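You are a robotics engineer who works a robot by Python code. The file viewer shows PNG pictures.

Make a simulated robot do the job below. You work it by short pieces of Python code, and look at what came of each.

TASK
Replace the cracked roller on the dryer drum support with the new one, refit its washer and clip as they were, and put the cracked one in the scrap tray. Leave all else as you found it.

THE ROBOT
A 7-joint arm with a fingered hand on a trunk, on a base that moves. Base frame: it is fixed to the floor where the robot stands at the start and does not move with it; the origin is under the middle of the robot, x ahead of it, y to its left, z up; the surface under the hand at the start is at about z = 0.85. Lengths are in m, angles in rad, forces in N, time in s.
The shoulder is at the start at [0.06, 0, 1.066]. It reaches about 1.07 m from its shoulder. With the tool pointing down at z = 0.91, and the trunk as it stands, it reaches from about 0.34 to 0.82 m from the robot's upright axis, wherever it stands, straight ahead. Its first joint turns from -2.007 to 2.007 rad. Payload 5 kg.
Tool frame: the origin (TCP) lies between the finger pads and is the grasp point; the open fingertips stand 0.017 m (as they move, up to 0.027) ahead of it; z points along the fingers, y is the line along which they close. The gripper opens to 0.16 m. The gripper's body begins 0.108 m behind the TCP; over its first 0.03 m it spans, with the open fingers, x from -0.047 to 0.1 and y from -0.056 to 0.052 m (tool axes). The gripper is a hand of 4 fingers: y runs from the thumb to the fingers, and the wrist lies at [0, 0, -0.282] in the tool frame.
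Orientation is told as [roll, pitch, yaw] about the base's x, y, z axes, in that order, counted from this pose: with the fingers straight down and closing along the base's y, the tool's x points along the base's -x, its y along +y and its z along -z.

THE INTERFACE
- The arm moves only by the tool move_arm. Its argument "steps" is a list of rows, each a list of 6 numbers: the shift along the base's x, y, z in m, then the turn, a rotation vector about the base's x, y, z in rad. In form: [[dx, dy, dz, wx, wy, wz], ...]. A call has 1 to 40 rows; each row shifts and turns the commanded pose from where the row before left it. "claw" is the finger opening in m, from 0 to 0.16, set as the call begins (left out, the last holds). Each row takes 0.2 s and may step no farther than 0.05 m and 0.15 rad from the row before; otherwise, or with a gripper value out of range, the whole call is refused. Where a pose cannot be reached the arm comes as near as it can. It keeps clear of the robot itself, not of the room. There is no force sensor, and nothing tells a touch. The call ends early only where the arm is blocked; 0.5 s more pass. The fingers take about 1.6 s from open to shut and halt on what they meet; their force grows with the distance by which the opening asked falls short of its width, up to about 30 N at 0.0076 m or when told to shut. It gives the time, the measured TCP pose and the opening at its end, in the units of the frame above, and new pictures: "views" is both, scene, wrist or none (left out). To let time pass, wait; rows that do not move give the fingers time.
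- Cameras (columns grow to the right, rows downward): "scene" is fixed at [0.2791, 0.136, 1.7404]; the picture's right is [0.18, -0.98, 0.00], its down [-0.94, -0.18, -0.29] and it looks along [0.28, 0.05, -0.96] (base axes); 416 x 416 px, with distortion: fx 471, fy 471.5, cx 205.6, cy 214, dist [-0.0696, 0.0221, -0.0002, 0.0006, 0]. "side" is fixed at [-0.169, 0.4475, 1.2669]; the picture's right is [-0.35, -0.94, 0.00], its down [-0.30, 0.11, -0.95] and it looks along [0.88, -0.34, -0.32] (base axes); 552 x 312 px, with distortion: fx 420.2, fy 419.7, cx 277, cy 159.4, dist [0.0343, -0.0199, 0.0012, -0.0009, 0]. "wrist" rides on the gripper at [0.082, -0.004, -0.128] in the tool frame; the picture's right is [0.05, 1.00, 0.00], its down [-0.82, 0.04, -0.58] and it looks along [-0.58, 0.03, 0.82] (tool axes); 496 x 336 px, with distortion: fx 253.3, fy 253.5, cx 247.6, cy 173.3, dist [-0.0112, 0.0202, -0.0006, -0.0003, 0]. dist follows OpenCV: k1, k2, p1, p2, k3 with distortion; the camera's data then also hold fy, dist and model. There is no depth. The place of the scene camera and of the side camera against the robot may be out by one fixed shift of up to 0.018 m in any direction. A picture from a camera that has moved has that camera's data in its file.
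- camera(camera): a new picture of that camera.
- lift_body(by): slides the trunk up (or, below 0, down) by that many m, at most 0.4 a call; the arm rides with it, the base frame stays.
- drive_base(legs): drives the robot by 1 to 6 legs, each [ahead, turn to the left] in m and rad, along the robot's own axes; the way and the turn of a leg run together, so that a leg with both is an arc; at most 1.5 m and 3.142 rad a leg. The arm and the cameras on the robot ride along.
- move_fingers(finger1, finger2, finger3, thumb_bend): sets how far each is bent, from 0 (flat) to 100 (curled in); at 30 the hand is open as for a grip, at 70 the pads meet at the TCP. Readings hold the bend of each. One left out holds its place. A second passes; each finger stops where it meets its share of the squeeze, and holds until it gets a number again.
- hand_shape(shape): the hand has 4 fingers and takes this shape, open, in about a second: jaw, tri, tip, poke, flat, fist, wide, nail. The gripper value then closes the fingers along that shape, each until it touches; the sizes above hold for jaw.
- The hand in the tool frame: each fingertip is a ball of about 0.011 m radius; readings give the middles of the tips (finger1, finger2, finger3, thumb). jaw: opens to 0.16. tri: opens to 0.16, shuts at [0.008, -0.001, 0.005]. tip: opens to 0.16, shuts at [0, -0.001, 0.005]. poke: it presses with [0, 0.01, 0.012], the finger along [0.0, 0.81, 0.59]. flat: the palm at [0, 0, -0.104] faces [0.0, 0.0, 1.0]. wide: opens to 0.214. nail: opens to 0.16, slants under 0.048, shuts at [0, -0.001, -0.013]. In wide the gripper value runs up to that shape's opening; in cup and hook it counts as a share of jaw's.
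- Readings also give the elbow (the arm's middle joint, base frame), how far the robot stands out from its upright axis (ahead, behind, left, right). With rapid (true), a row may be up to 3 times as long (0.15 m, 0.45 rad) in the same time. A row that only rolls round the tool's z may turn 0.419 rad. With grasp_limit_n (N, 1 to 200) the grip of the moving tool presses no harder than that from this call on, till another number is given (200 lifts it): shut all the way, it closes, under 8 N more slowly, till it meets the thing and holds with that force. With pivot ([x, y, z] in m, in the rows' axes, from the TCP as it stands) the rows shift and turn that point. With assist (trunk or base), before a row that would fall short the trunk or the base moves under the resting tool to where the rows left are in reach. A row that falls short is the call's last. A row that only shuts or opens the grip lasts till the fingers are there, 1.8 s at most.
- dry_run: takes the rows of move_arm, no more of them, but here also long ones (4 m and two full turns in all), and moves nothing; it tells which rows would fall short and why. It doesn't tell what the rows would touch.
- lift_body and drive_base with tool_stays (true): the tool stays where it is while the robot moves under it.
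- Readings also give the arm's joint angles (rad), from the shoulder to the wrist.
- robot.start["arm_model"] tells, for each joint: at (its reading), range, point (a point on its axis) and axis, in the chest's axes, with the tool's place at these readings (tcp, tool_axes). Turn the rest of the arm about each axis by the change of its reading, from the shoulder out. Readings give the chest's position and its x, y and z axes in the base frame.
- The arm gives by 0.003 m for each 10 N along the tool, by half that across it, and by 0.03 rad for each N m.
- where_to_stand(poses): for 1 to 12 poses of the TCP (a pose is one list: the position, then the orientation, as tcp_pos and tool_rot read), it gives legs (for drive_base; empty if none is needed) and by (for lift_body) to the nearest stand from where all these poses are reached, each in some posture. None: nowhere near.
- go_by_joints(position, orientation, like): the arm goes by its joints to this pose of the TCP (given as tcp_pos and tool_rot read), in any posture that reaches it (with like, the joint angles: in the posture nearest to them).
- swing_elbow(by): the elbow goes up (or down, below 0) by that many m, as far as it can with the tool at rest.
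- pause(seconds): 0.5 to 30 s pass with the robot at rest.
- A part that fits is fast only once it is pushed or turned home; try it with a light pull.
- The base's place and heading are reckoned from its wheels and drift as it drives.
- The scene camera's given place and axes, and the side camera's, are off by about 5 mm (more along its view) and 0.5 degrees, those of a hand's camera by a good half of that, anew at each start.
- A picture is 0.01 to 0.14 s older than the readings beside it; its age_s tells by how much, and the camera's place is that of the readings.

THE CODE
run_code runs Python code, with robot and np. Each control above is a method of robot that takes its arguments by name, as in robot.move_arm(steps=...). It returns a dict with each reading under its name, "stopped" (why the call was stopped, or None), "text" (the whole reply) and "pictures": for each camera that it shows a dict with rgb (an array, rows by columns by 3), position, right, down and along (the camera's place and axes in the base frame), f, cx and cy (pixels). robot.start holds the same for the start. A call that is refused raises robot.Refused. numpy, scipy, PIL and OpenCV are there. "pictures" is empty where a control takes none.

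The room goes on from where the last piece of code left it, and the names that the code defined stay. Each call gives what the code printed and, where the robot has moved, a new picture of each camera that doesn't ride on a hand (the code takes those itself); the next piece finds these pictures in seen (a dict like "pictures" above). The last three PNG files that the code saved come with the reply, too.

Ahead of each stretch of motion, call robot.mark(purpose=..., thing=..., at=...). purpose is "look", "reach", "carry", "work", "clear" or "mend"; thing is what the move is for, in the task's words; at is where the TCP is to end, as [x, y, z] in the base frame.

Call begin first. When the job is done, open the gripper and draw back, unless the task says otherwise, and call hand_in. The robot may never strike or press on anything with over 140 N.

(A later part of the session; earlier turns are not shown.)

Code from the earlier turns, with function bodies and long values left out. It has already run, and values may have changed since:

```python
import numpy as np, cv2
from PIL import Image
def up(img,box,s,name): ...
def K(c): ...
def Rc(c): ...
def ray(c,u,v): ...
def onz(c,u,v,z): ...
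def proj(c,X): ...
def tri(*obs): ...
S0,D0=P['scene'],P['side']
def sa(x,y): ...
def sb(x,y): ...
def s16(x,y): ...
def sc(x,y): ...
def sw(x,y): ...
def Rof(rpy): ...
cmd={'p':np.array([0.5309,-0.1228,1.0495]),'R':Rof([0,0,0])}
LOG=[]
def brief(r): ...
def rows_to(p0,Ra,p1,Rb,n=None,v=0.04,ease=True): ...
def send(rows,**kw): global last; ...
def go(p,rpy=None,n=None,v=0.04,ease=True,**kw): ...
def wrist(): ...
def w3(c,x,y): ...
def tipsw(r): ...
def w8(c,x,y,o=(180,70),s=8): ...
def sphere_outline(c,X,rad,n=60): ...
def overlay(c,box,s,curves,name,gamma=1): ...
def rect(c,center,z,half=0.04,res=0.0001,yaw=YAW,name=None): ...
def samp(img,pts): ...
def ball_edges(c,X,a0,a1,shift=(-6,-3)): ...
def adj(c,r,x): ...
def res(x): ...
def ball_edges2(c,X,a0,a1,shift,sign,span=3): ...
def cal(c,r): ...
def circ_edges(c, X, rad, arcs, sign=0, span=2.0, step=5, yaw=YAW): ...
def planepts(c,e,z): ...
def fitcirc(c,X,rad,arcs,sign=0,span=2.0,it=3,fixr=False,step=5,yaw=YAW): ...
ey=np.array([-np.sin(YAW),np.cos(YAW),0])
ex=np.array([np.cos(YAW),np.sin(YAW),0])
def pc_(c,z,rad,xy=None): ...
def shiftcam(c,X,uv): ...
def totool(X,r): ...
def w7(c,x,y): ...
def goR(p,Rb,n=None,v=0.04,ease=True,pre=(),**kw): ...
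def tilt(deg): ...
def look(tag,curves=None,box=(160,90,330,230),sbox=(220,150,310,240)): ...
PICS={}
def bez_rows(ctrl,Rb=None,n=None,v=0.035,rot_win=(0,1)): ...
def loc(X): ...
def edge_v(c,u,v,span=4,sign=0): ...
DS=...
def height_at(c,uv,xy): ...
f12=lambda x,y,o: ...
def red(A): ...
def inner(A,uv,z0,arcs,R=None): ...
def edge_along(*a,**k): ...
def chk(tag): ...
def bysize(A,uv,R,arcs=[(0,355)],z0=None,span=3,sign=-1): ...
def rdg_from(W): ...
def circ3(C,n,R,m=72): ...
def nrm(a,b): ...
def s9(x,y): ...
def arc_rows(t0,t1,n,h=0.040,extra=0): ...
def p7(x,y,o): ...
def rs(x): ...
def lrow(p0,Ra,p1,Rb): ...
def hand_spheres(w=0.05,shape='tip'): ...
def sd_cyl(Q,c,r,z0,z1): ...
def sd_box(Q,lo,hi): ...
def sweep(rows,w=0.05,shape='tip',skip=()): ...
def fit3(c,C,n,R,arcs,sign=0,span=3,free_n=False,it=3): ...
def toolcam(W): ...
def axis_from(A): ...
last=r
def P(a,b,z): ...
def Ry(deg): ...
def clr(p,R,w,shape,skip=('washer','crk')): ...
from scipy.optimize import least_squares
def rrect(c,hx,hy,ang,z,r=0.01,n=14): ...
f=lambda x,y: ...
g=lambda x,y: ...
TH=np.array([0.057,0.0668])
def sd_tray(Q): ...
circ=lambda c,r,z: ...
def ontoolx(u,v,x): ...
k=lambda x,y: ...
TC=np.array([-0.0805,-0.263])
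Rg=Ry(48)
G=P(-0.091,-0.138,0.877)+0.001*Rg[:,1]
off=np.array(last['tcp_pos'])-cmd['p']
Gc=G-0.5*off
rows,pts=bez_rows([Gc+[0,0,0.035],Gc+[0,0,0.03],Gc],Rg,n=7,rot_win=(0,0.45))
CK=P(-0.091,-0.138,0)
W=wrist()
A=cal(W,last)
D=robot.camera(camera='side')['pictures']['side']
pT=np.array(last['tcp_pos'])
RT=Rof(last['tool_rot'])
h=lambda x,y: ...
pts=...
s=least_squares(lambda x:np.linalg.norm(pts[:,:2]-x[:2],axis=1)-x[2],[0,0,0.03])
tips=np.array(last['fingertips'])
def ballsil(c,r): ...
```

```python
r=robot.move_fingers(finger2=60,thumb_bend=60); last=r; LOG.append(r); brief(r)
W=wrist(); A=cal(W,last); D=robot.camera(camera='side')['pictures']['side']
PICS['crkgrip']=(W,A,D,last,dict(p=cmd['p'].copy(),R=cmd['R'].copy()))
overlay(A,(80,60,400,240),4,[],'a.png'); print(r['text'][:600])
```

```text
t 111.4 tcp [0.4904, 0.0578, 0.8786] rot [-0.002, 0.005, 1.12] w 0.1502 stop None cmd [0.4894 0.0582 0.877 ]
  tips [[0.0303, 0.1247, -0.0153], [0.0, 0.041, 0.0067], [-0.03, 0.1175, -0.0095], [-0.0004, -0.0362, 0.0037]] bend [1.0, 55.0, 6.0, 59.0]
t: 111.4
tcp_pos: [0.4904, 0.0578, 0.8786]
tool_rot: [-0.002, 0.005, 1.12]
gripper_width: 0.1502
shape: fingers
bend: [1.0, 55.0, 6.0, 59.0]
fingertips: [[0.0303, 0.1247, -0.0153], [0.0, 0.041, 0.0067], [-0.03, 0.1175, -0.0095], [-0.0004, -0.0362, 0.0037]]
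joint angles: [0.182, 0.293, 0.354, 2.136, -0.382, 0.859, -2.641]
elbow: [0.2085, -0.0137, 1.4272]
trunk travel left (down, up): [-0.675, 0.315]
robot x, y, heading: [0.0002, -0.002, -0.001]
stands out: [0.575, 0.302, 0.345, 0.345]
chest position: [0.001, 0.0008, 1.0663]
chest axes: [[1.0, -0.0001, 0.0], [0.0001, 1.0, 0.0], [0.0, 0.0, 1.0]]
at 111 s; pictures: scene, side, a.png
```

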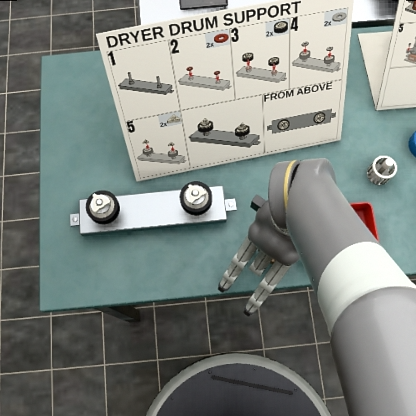

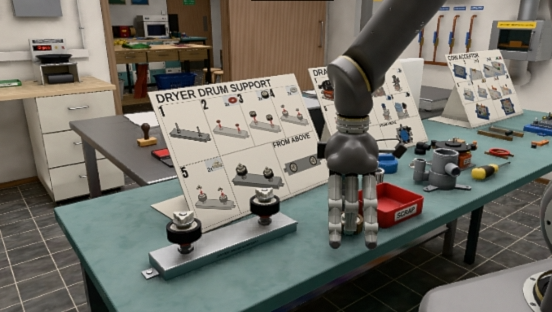

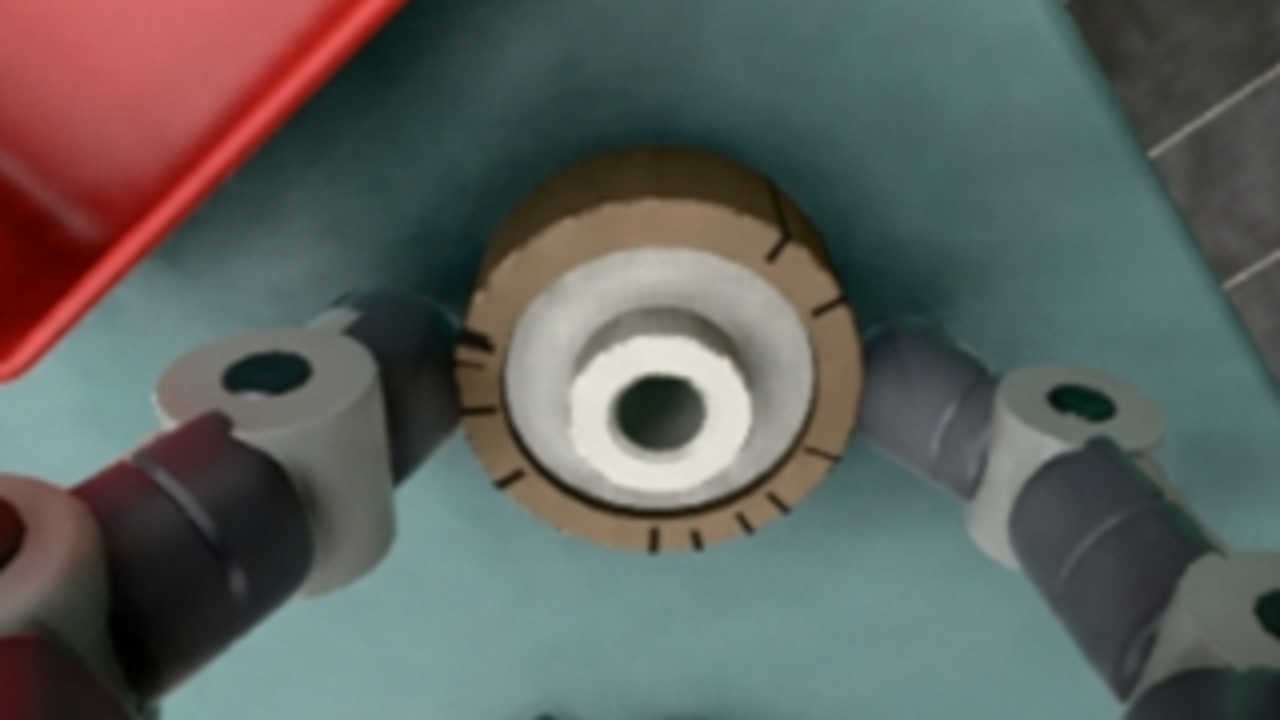

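```python
TC=np.array([-0.080,-0.265])
Rt=Ry(37)
T=P(TC[0],TC[1],0.882)-0.003*Rt[:,1]
H=T+[0,0,0.042]
rows,pts=bez_rows([cmd['p']+[0,0,0.07],cmd['p']+[0,0,0.085],H+[0,0,0.035],H],Rt,v=0.025,rot_win=(0.3,0.9))
sweep(rows,0.059,'tip',skip=('washer','crk'))
L=loc(pts); 
for q in L:
    ring=np.array([[q[0]+0.03*np.cos(t),q[1]+0.03*np.sin(t),q[2]-0.024] for t in np.linspace(0,6.28,24)]+[[q[0],q[1],q[2]-0.03]])
    print(q.round(3),sd_tray(ring).min().round(4))
robot.mark(purpose='carry',thing='cracked roller',at=[float(x) for x in T])
r=send(rows)
W=wrist(); A=cal(W,last); D=robot.camera(camera='side')['pictures']['side']
PICS['overtray']=(W,A,D,last,dict(p=cmd['p'].copy(),R=cmd['R'].copy()))
overlay(A,(60,0,440,280),3,[proj(A,rrect(TC,*TH,0,0.888))],'a.png')
up(D['rgb'],(320,140,460,245),8,'b.png'); print(loc(np.array(last['tcp_pos'])),loc(H))
```

```text
12 rows; max step 0.024 0.04 {'table': (0.0073, 0), 'bar': (0.0903, 0), 'new': (0.0997, 0), 'left': (0.2174, 0), 'tray': (0.0163, 0), 'card': (0.1374, 0)}
[-0.092 -0.137  0.877] 0.0317
[-0.092 -0.137  0.881] 0.0317
[-0.092 -0.137  0.891] 0.0316
[-0.092 -0.138  0.907] 0.0307
[-0.092 -0.142  0.927] 0.0298
[-0.09  -0.158  0.943] 0.0329
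[-0.087 -0.181  0.95 ] 0.0368
[-0.085 -0.205  0.951] 0.0336
[-0.082 -0.227  0.949] 0.0369
[-0.08  -0.247  0.944] 0.0352
[-0.079 -0.261  0.936] 0.0333
[-0.078 -0.267  0.928] 0.0273
[-0.078 -0.267  0.924] 0.0252
t 114.2 tcp [0.5384, -0.0645, 0.9242] rot [-0.002, 0.004, 0.93] w 0.1467 stop None cmd [ 0.5389 -0.0637  0.924 ]
  tips [[0.0303, 0.1247, -0.0153], [-0.0005, 0.0438, 0.0084], [-0.03, 0.1175, -0.0095], [-0.0009, -0.0327, 0.0033]] bend [1.0, 53.0, 6.0, 60.0]
[[-0.0789 -0.268   0.9242]] [[-0.0782 -0.2674  0.924 ]]
at 114 s; pictures: scene, side, a.png, b.png
```

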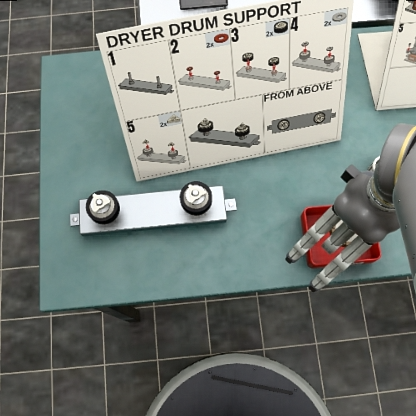

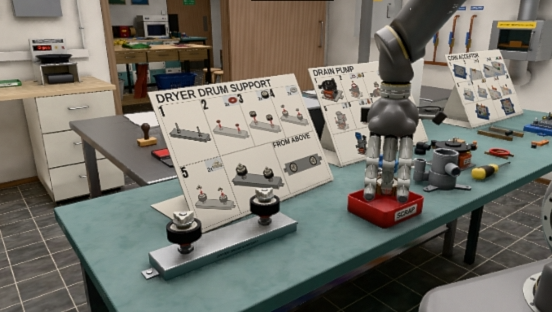

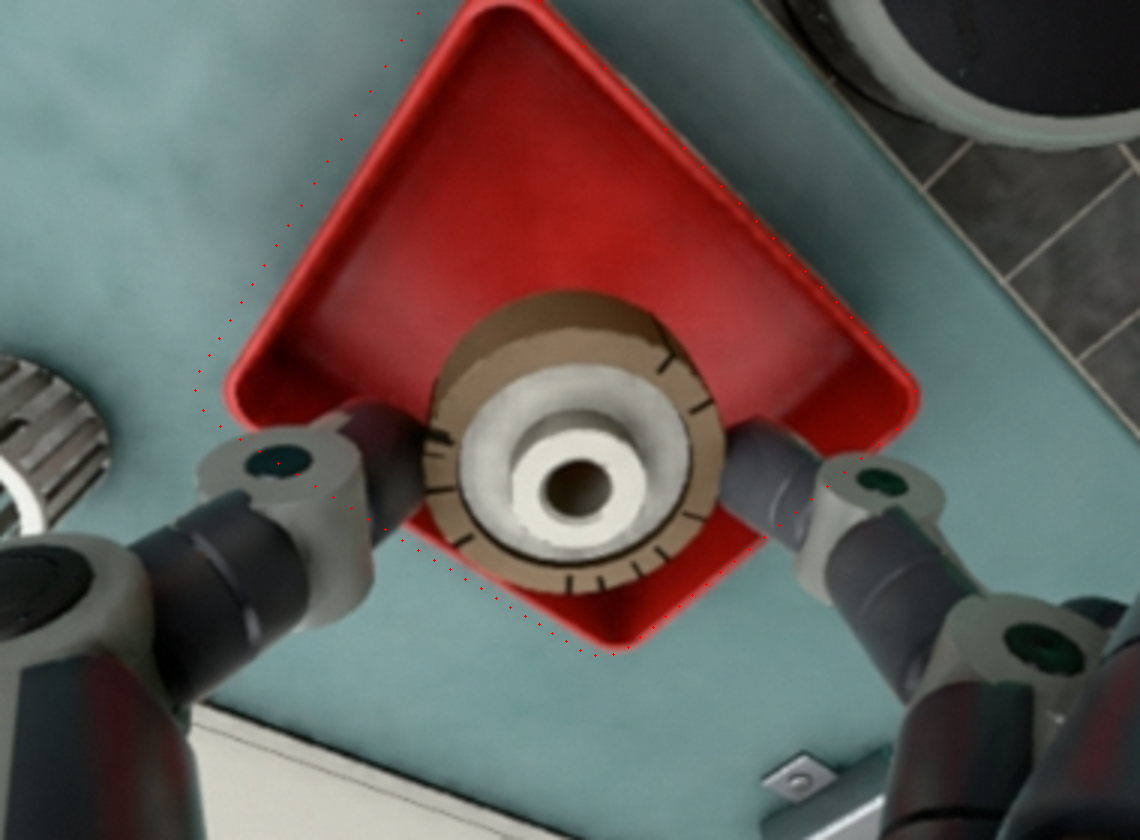

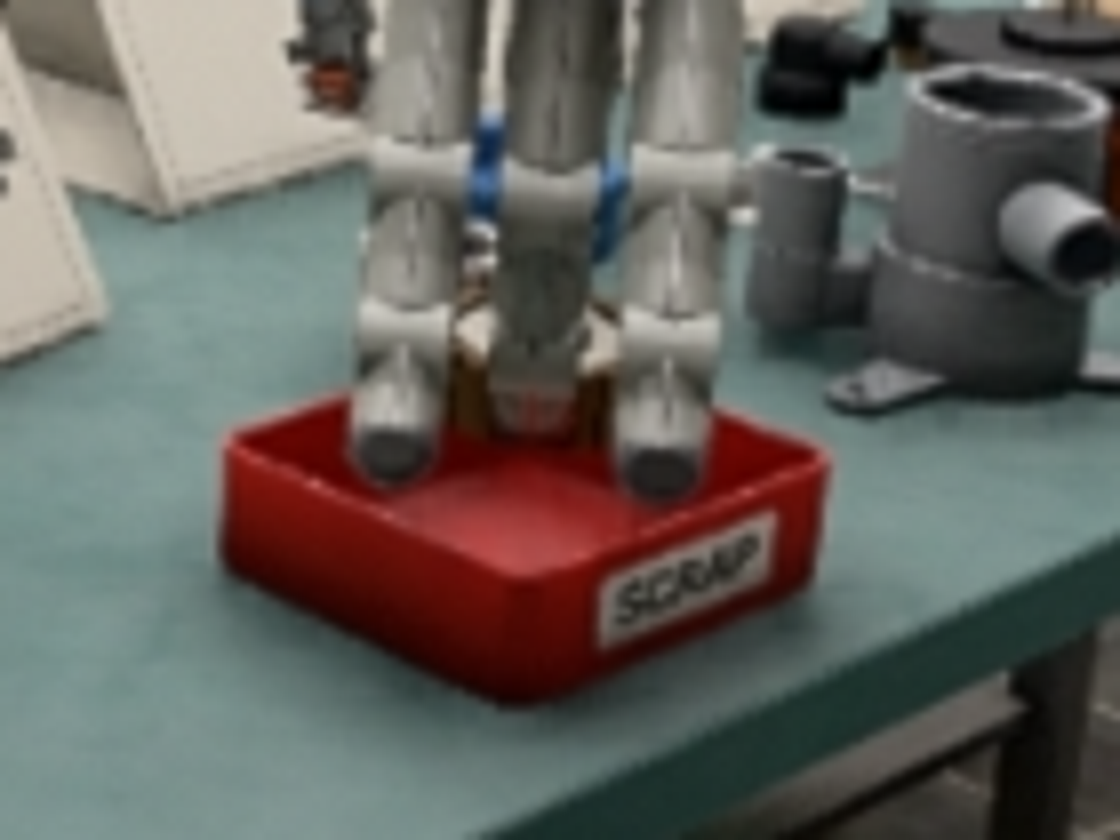

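```python
pT=np.array(last['tcp_pos']); RT=Rof(last['tool_rot'])
h=lambda x,y:(60+x/3-.33,y/3-.33)
E=dict(mey=((465,0),(345,190),(230,372)),mex=((548,0),(720,180),(912,378)),pey=((905,428),(765,541),(640,642)),pex=((240,425),(410,531),(595,643)))
for z in (0.883,0.887):
    print(z,{k:[tuple(loc(onz(A,*h(*q),z))[0][:2].round(4)) for q in v] for k,v in E.items()})
print('inner',[tuple(loc(onz(A,*h(*q),0.886))[0][:2].round(4)) for q in ((455,50),(352,212),(535,14),(712,195))])
print('thumb knuckle',ontoolx(*h(279,462),0.013).round(4),ontoolx(*h(196,480),0.013).round(4))
print('finger knuckle',ontoolx(*h(882,482),0.012).round(4),ontoolx(*h(945,495),0.012).round(4))
pts=np.array([(onz(A,*h(*q),pT[2]-0.002)-pT)@RT for q in ((578,328),(726,460),(575,595),(423,465),(712,405),(672,565),(455,545),(445,390))])
s=least_squares(lambda x:np.linalg.norm(pts[:,:2]-x[:2],axis=1)-x[2],[0,0,0.03]); print(s.x,np.abs(s.fun).max())
# rim height from side camera: vertical near corner
Dn_=dict(DS); Dn_['rgb']=D['rgb']
f=lambda x,y:(320+x/8-.5,140+y/8-.5)
b=onz(Dn_,*f(520,706),0.849); print('near corner base',loc(b))
for z in (0.882,0.885,0.888): print(z,proj(Dn_,[b[0],b[1],z]),f(520,582))
```

```text
0.883 {'mey': [(np.float64(-0.1283), np.float64(-0.3269)), (np.float64(-0.0865), np.float64(-0.3268)), (np.float64(-0.0342), np.float64(-0.3266))], 'mex': [(np.float64(-0.138), np.float64(-0.3155)), (np.float64(-0.1375), np.float64(-0.2697)), (np.float64(-0.137), np.float64(-0.2032))], 'pey': [(np.float64(-0.1281), np.float64(-0.1933)), (np.float64(-0.0828), np.float64(-0.1933)), (np.float64(-0.0334), np.float64(-0.1931))], 'pex': [(np.float64(-0.0229), np.float64(-0.3184)), (np.float64(-0.0231), np.float64(-0.2687)), (np.float64(-0.0244), np.float64(-0.2032))]}
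0.887 {'mey': [(np.float64(-0.1286), np.float64(-0.3266)), (np.float64(-0.0878), np.float64(-0.3265)), (np.float64(-0.0368), np.float64(-0.3263))], 'mex': [(np.float64(-0.1381), np.float64(-0.3155)), (np.float64(-0.1376), np.float64(-0.2708)), (np.float64(-0.1371), np.float64(-0.2059))], 'pey': [(np.float64(-0.1284), np.float64(-0.1962)), (np.float64(-0.0842), np.float64(-0.1962)), (np.float64(-0.036), np.float64(-0.196))], 'pex': [(np.float64(-0.0258), np.float64(-0.3183)), (np.float64(-0.026), np.float64(-0.2698)), (np.float64(-0.0272), np.float64(-0.2058))]}
inner [(np.float64(-0.1213), np.float64(-0.3237)), (np.float64(-0.0848), np.float64(-0.3233)), (np.float64(-0.135), np.float64(-0.3159)), (np.float64(-0.1346), np.float64(-0.2697))]
thumb knuckle [ 0.013  -0.0418 -0.0191] [ 0.013  -0.0525 -0.0255]
finger knuckle [ 0.012   0.0585 -0.0153] [ 0.012   0.068  -0.0186]
[-0.0006  0.007   0.0299] 0.00043286701986276765
near corner base [[-0.1333 -0.2078  0.849 ]]
0.882 [[385.786 213.223]] (384.5, 212.25)
0.885 [[385.9064 211.8848]] (384.5, 212.25)
0.888 [[386.0272 210.5438]] (384.5, 212.25)
at 114 s; pictures: none, as the robot has not moved
```

```python
T=cmd['p']+0.001*ex+0.003*ey; T[2]=0.8815
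rows,pts=bez_rows([T+[0,0,0.03],T],None,n=6)
robot.mark(purpose='carry',thing='cracked roller',at=[float(x) for x in T])
r=send(rows)
W=wrist(); A=cal(W,last); D=robot.camera(camera='side')['pictures']['side']
PICS['intray']=(W,A,D,last,dict(p=cmd['p'].copy(),R=cmd['R'].copy()))
TC=np.array([-0.081,-0.2607]); TH=np.array([0.0565,0.066])
overlay(A,(60,0,440,280),3,[proj(A,rrect(TC,*TH,0,0.885))],'a.png')
up(D['rgb'],(320,140,460,245),8,'b.png'); print(loc(np.array(last['tcp_pos'])))
```

```text
t 115.6 tcp [0.5399, -0.0596, 0.882] rot [-0.002, 0.004, 0.93] w 0.1462 stop None cmd [ 0.5391 -0.0605  0.8815]
  tips [[0.0303, 0.1247, -0.0153], [-0.0005, 0.0438, 0.0084], [-0.03, 0.1175, -0.0095], [-0.0009, -0.0327, 0.0033]] bend [1.0, 53.0, 6.0, 60.0]
[[-0.0761 -0.2637  0.882 ]]
at 116 s; pictures: scene, side, a.png, b.png
```

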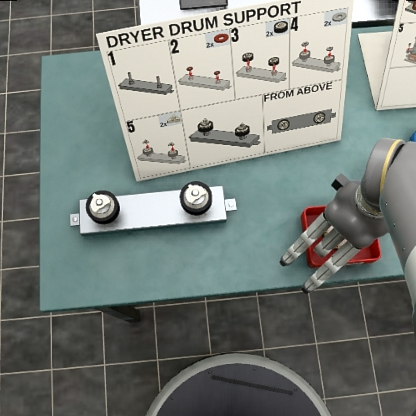

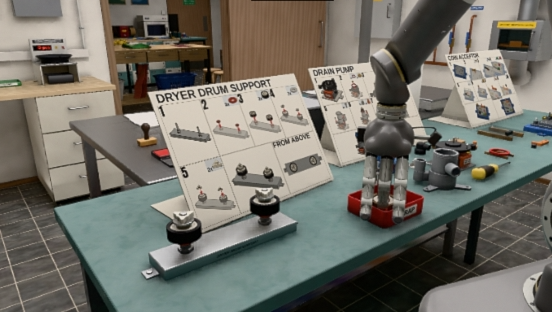

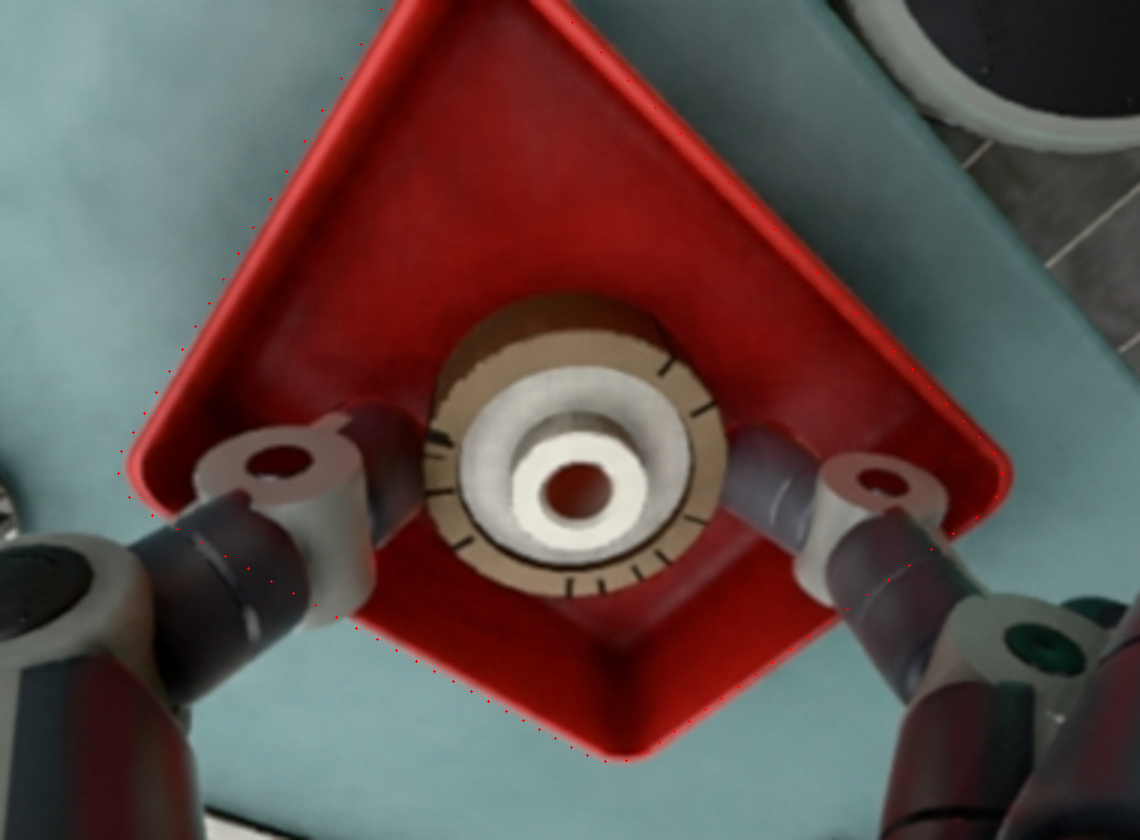

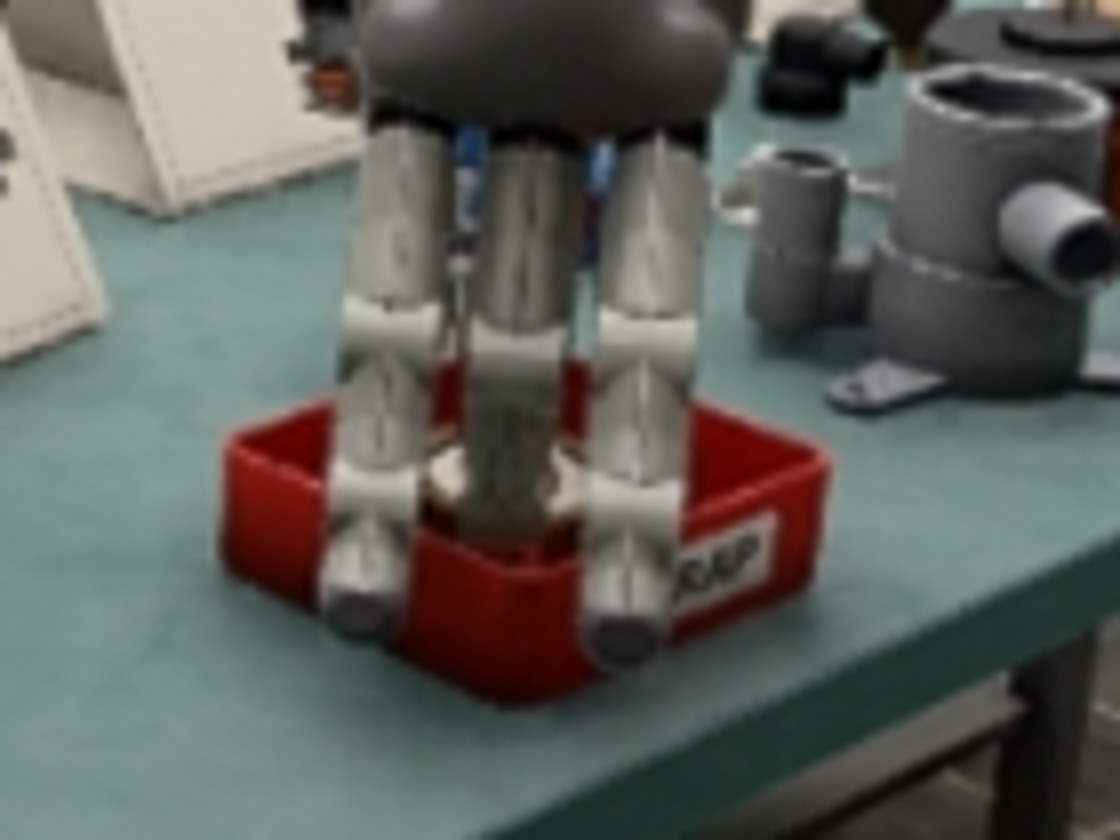

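```python
robot.mark(purpose='clear',thing='cracked roller',at=[0.50,-0.07,1.05])
r=robot.move_fingers(finger2=51,thumb_bend=55); last=r; LOG.append(r); brief(r)
W=wrist(); A=cal(W,last); D=robot.camera(camera='side')['pictures']['side']
PICS['trayfree']=(W,A,D,last,dict(p=cmd['p'].copy(),R=cmd['R'].copy()))
overlay(A,(60,0,440,280),3,[proj(A,rrect(TC,*TH,0,0.885))],'a.png')
print(robot.start['tcp_pos'],robot.start['tool_rot'])
```

```text
t 116.5 tcp [0.5385, -0.06, 0.8822] rot [-0.002, 0.004, 0.93] w 0.1565 stop None cmd [ 0.5391 -0.0605  0.8815]
  tips [[0.0303, 0.1247, -0.0153], [0.0, 0.0476, 0.0074], [-0.0307, 0.1153, -0.0071], [0.0002, -0.0433, 0.0048]] bend [1.0, 51.0, 8.0, 55.0]
[0.5306, -0.1224, 1.0495] [0.0, 0.001, 0.001]
at 117 s; pictures: scene, side, a.png
```

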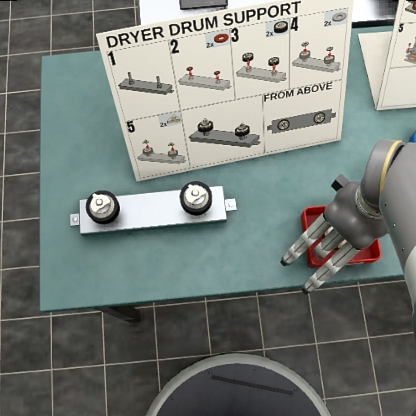

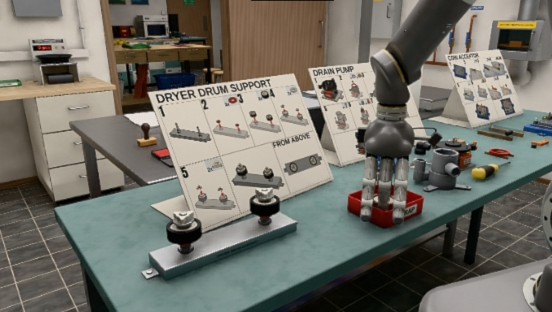

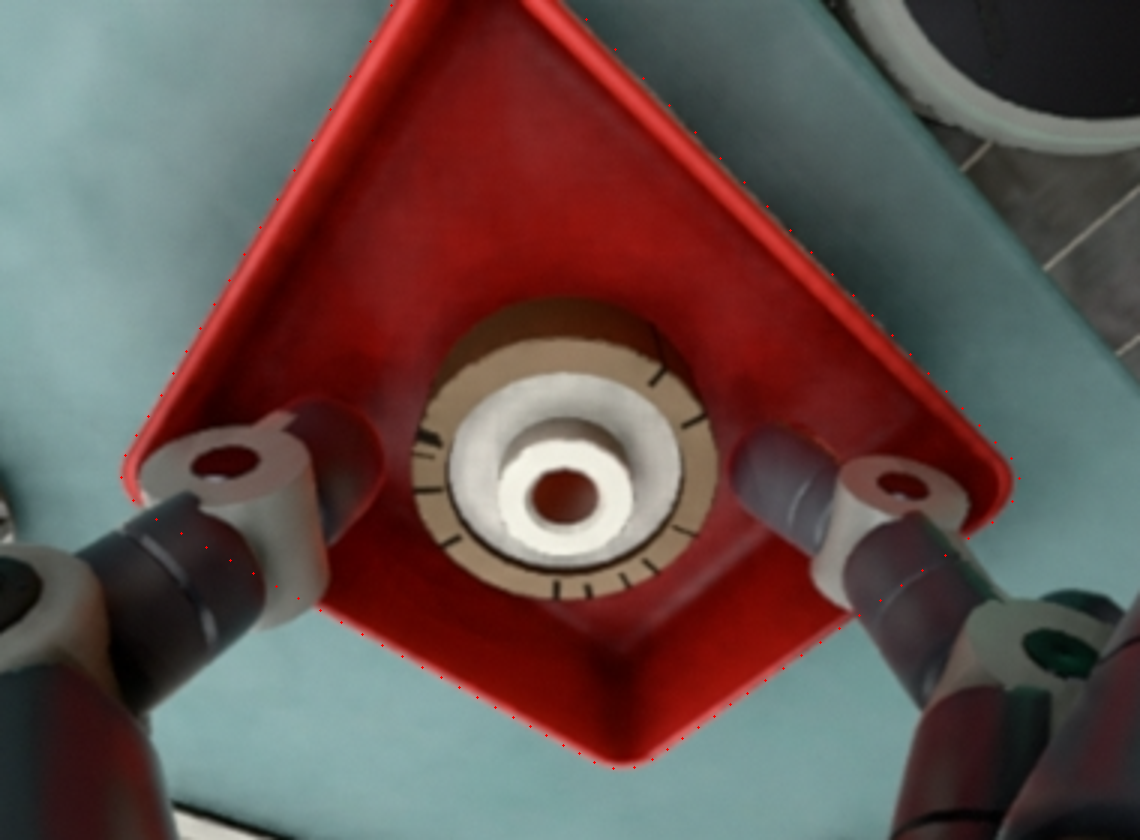

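```python
END=np.array([0.51,-0.11,1.05])
p0=cmd['p']+0.001*Rt[:,1]
rows,pts=bez_rows([p0+[0,0,0.07],p0+[0,0,0.11],p0+[0,0,0.13],END],Ry(20),v=0.035,rot_win=(0.45,1))
print((pts-cmd['p']).round(4))
robot.mark(purpose='clear',thing='cracked roller',at=[float(x) for x in END])
r=send(rows)
W=wrist(); D=robot.camera(camera='side')['pictures']['side']; S_=robot.camera(camera='scene')['pictures']['scene']
Image.fromarray(W['rgb']).resize((992,672),Image.BICUBIC).save('a.png')
bx=(130,140,480,290)
Image.fromarray(np.vstack([np.array(Image.fromarray(x['rgb']).crop(bx).resize((1400,600),Image.BICUBIC)) for x in (D0,D)])).save('b.png')
bx=(40,110,416,310)
Image.fromarray(np.vstack([np.array(Image.fromarray(x['rgb']).crop(bx).resize((1316,700),Image.BICUBIC)) for x in (S0,S_)])).save('c.png')
```

```text
[[ 0.      0.      0.    ]
 [-0.0001  0.0001  0.0065]
 [-0.0003  0.0002  0.024 ]
 [-0.0005  0.0003  0.0494]
 [-0.0011 -0.0003  0.0794]
 [-0.0036 -0.0044  0.1105]
 [-0.0106 -0.0167  0.1368]
 [-0.0195 -0.0326  0.1544]
 [-0.0264 -0.0448  0.1648]
 [-0.0291 -0.0495  0.1685]]
t 118.6 tcp [0.5087, -0.1107, 1.0506] rot [0.003, -0.001, 0.628] w 0.1565 stop None cmd [ 0.51 -0.11  1.05]
  tips [[0.0303, 0.1247, -0.0153], [0.0, 0.0476, 0.0074], [-0.0307, 0.1153, -0.0071], [0.0002, -0.0433, 0.0048]] bend [1.0, 51.0, 8.0, 55.0]
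at 119 s; pictures: scene, side, a.png, b.png, c.png
```

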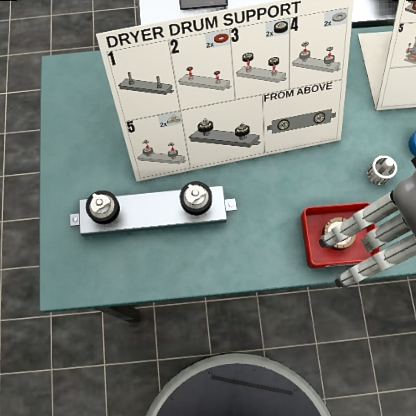

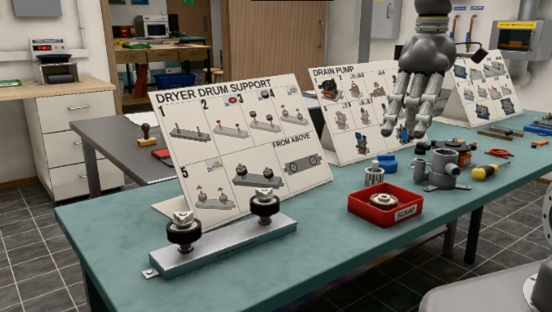

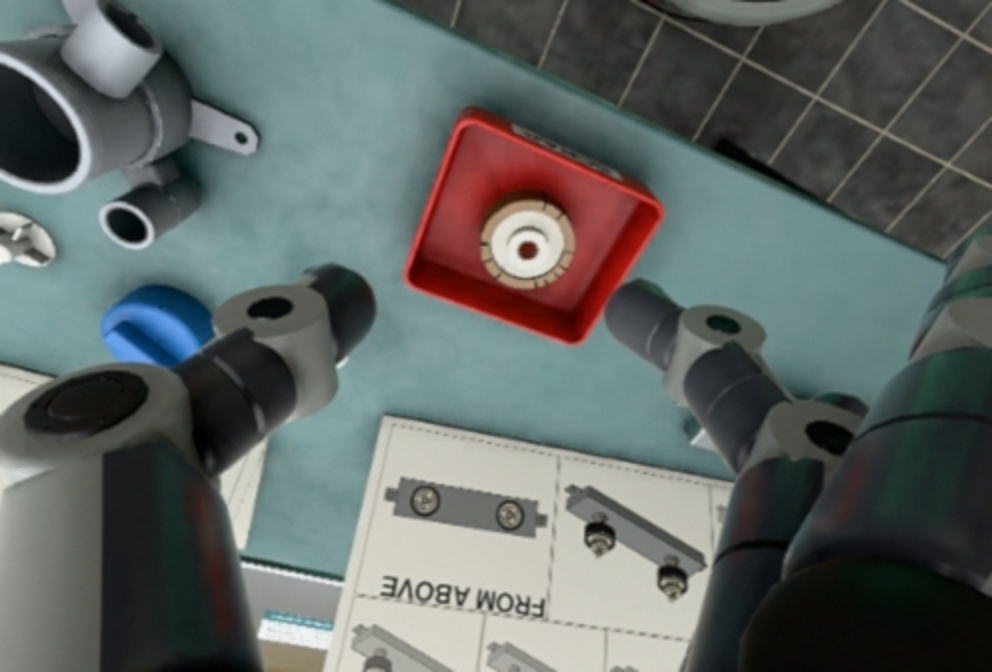

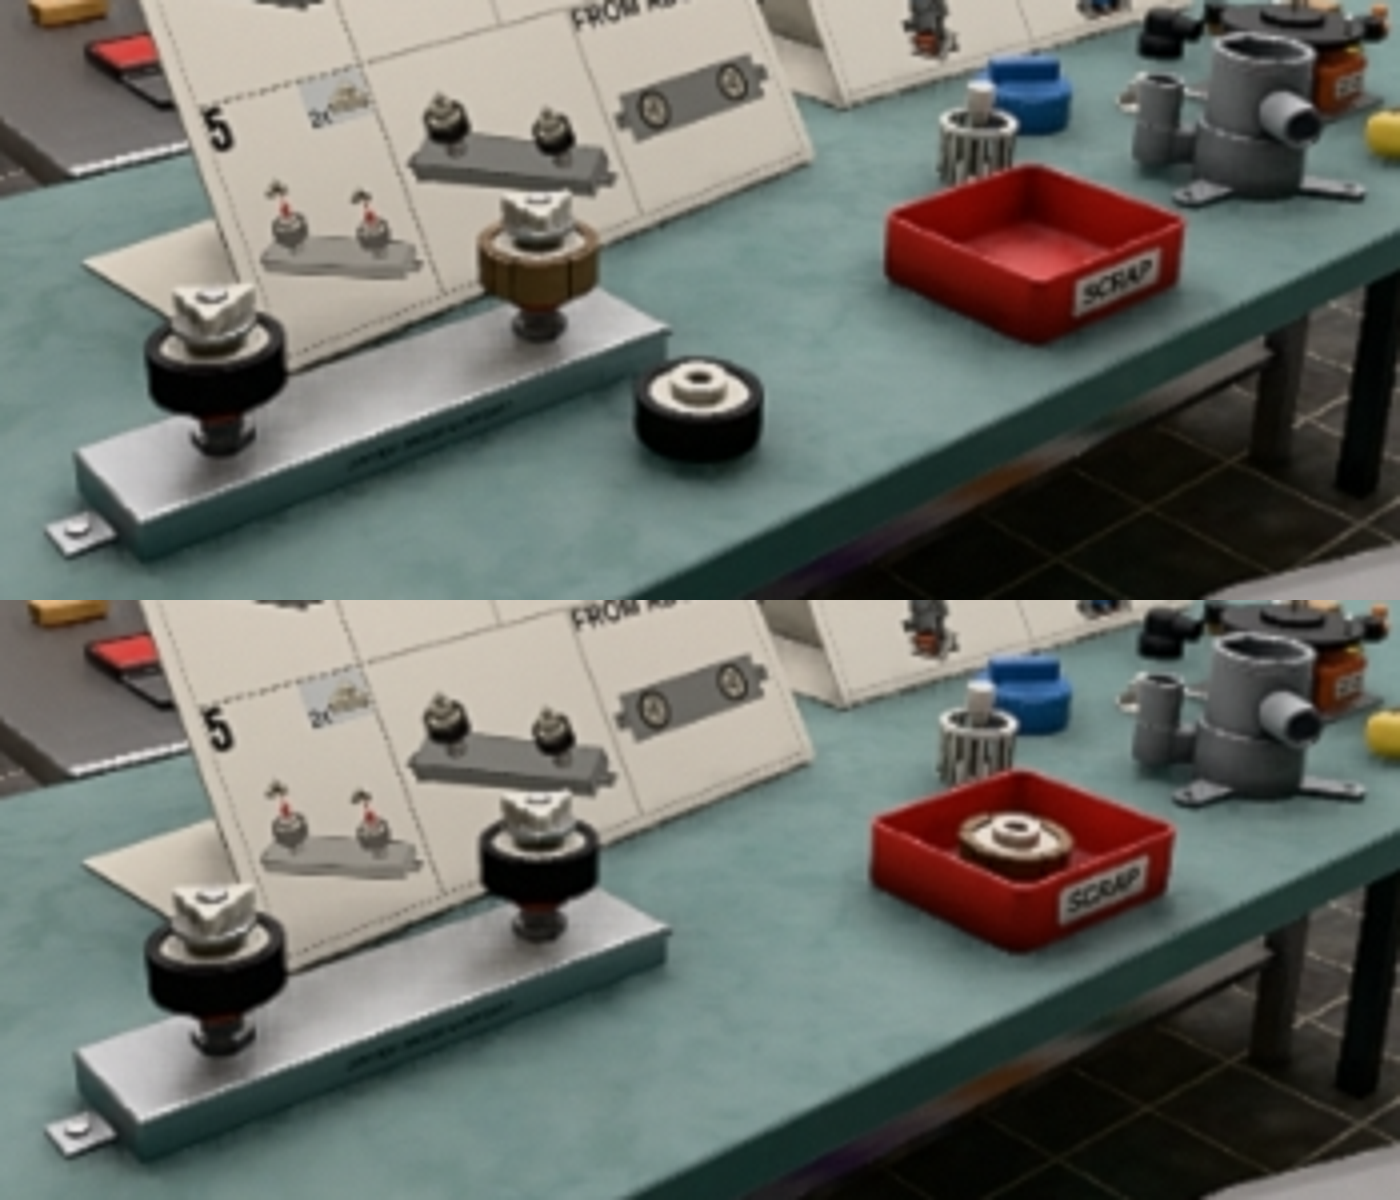

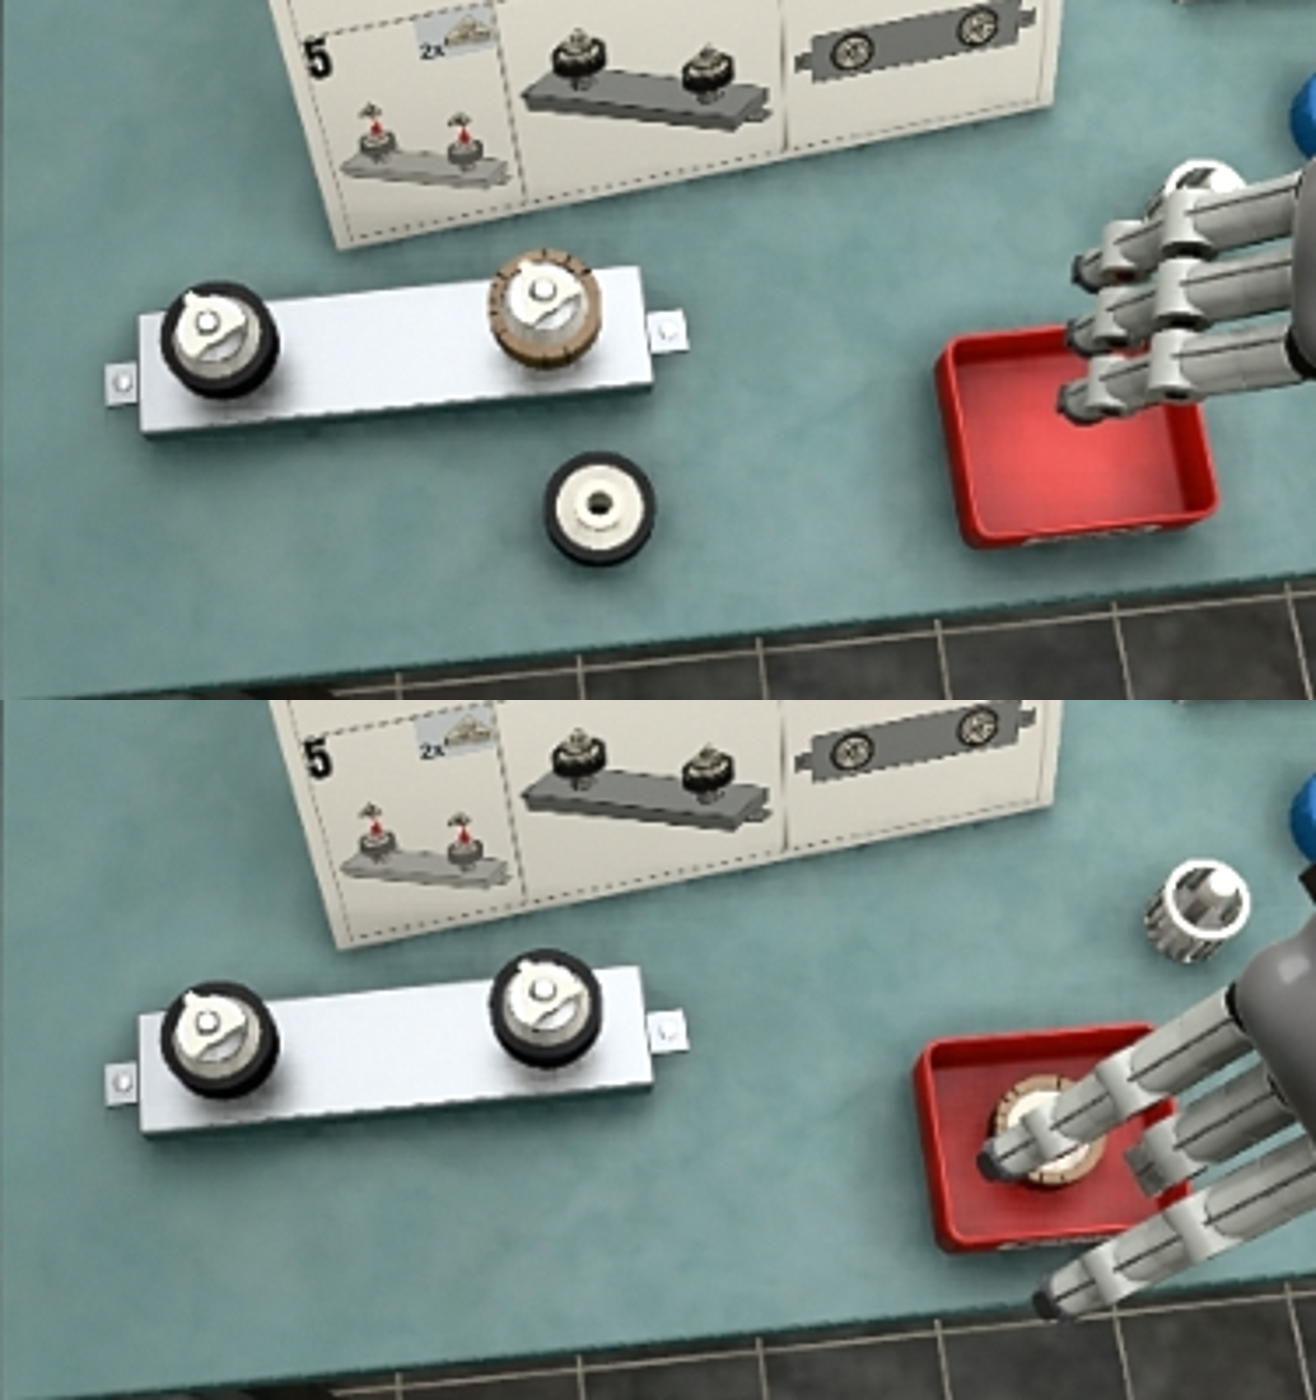

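Request:
hand_in()

```text
Handed in.
```

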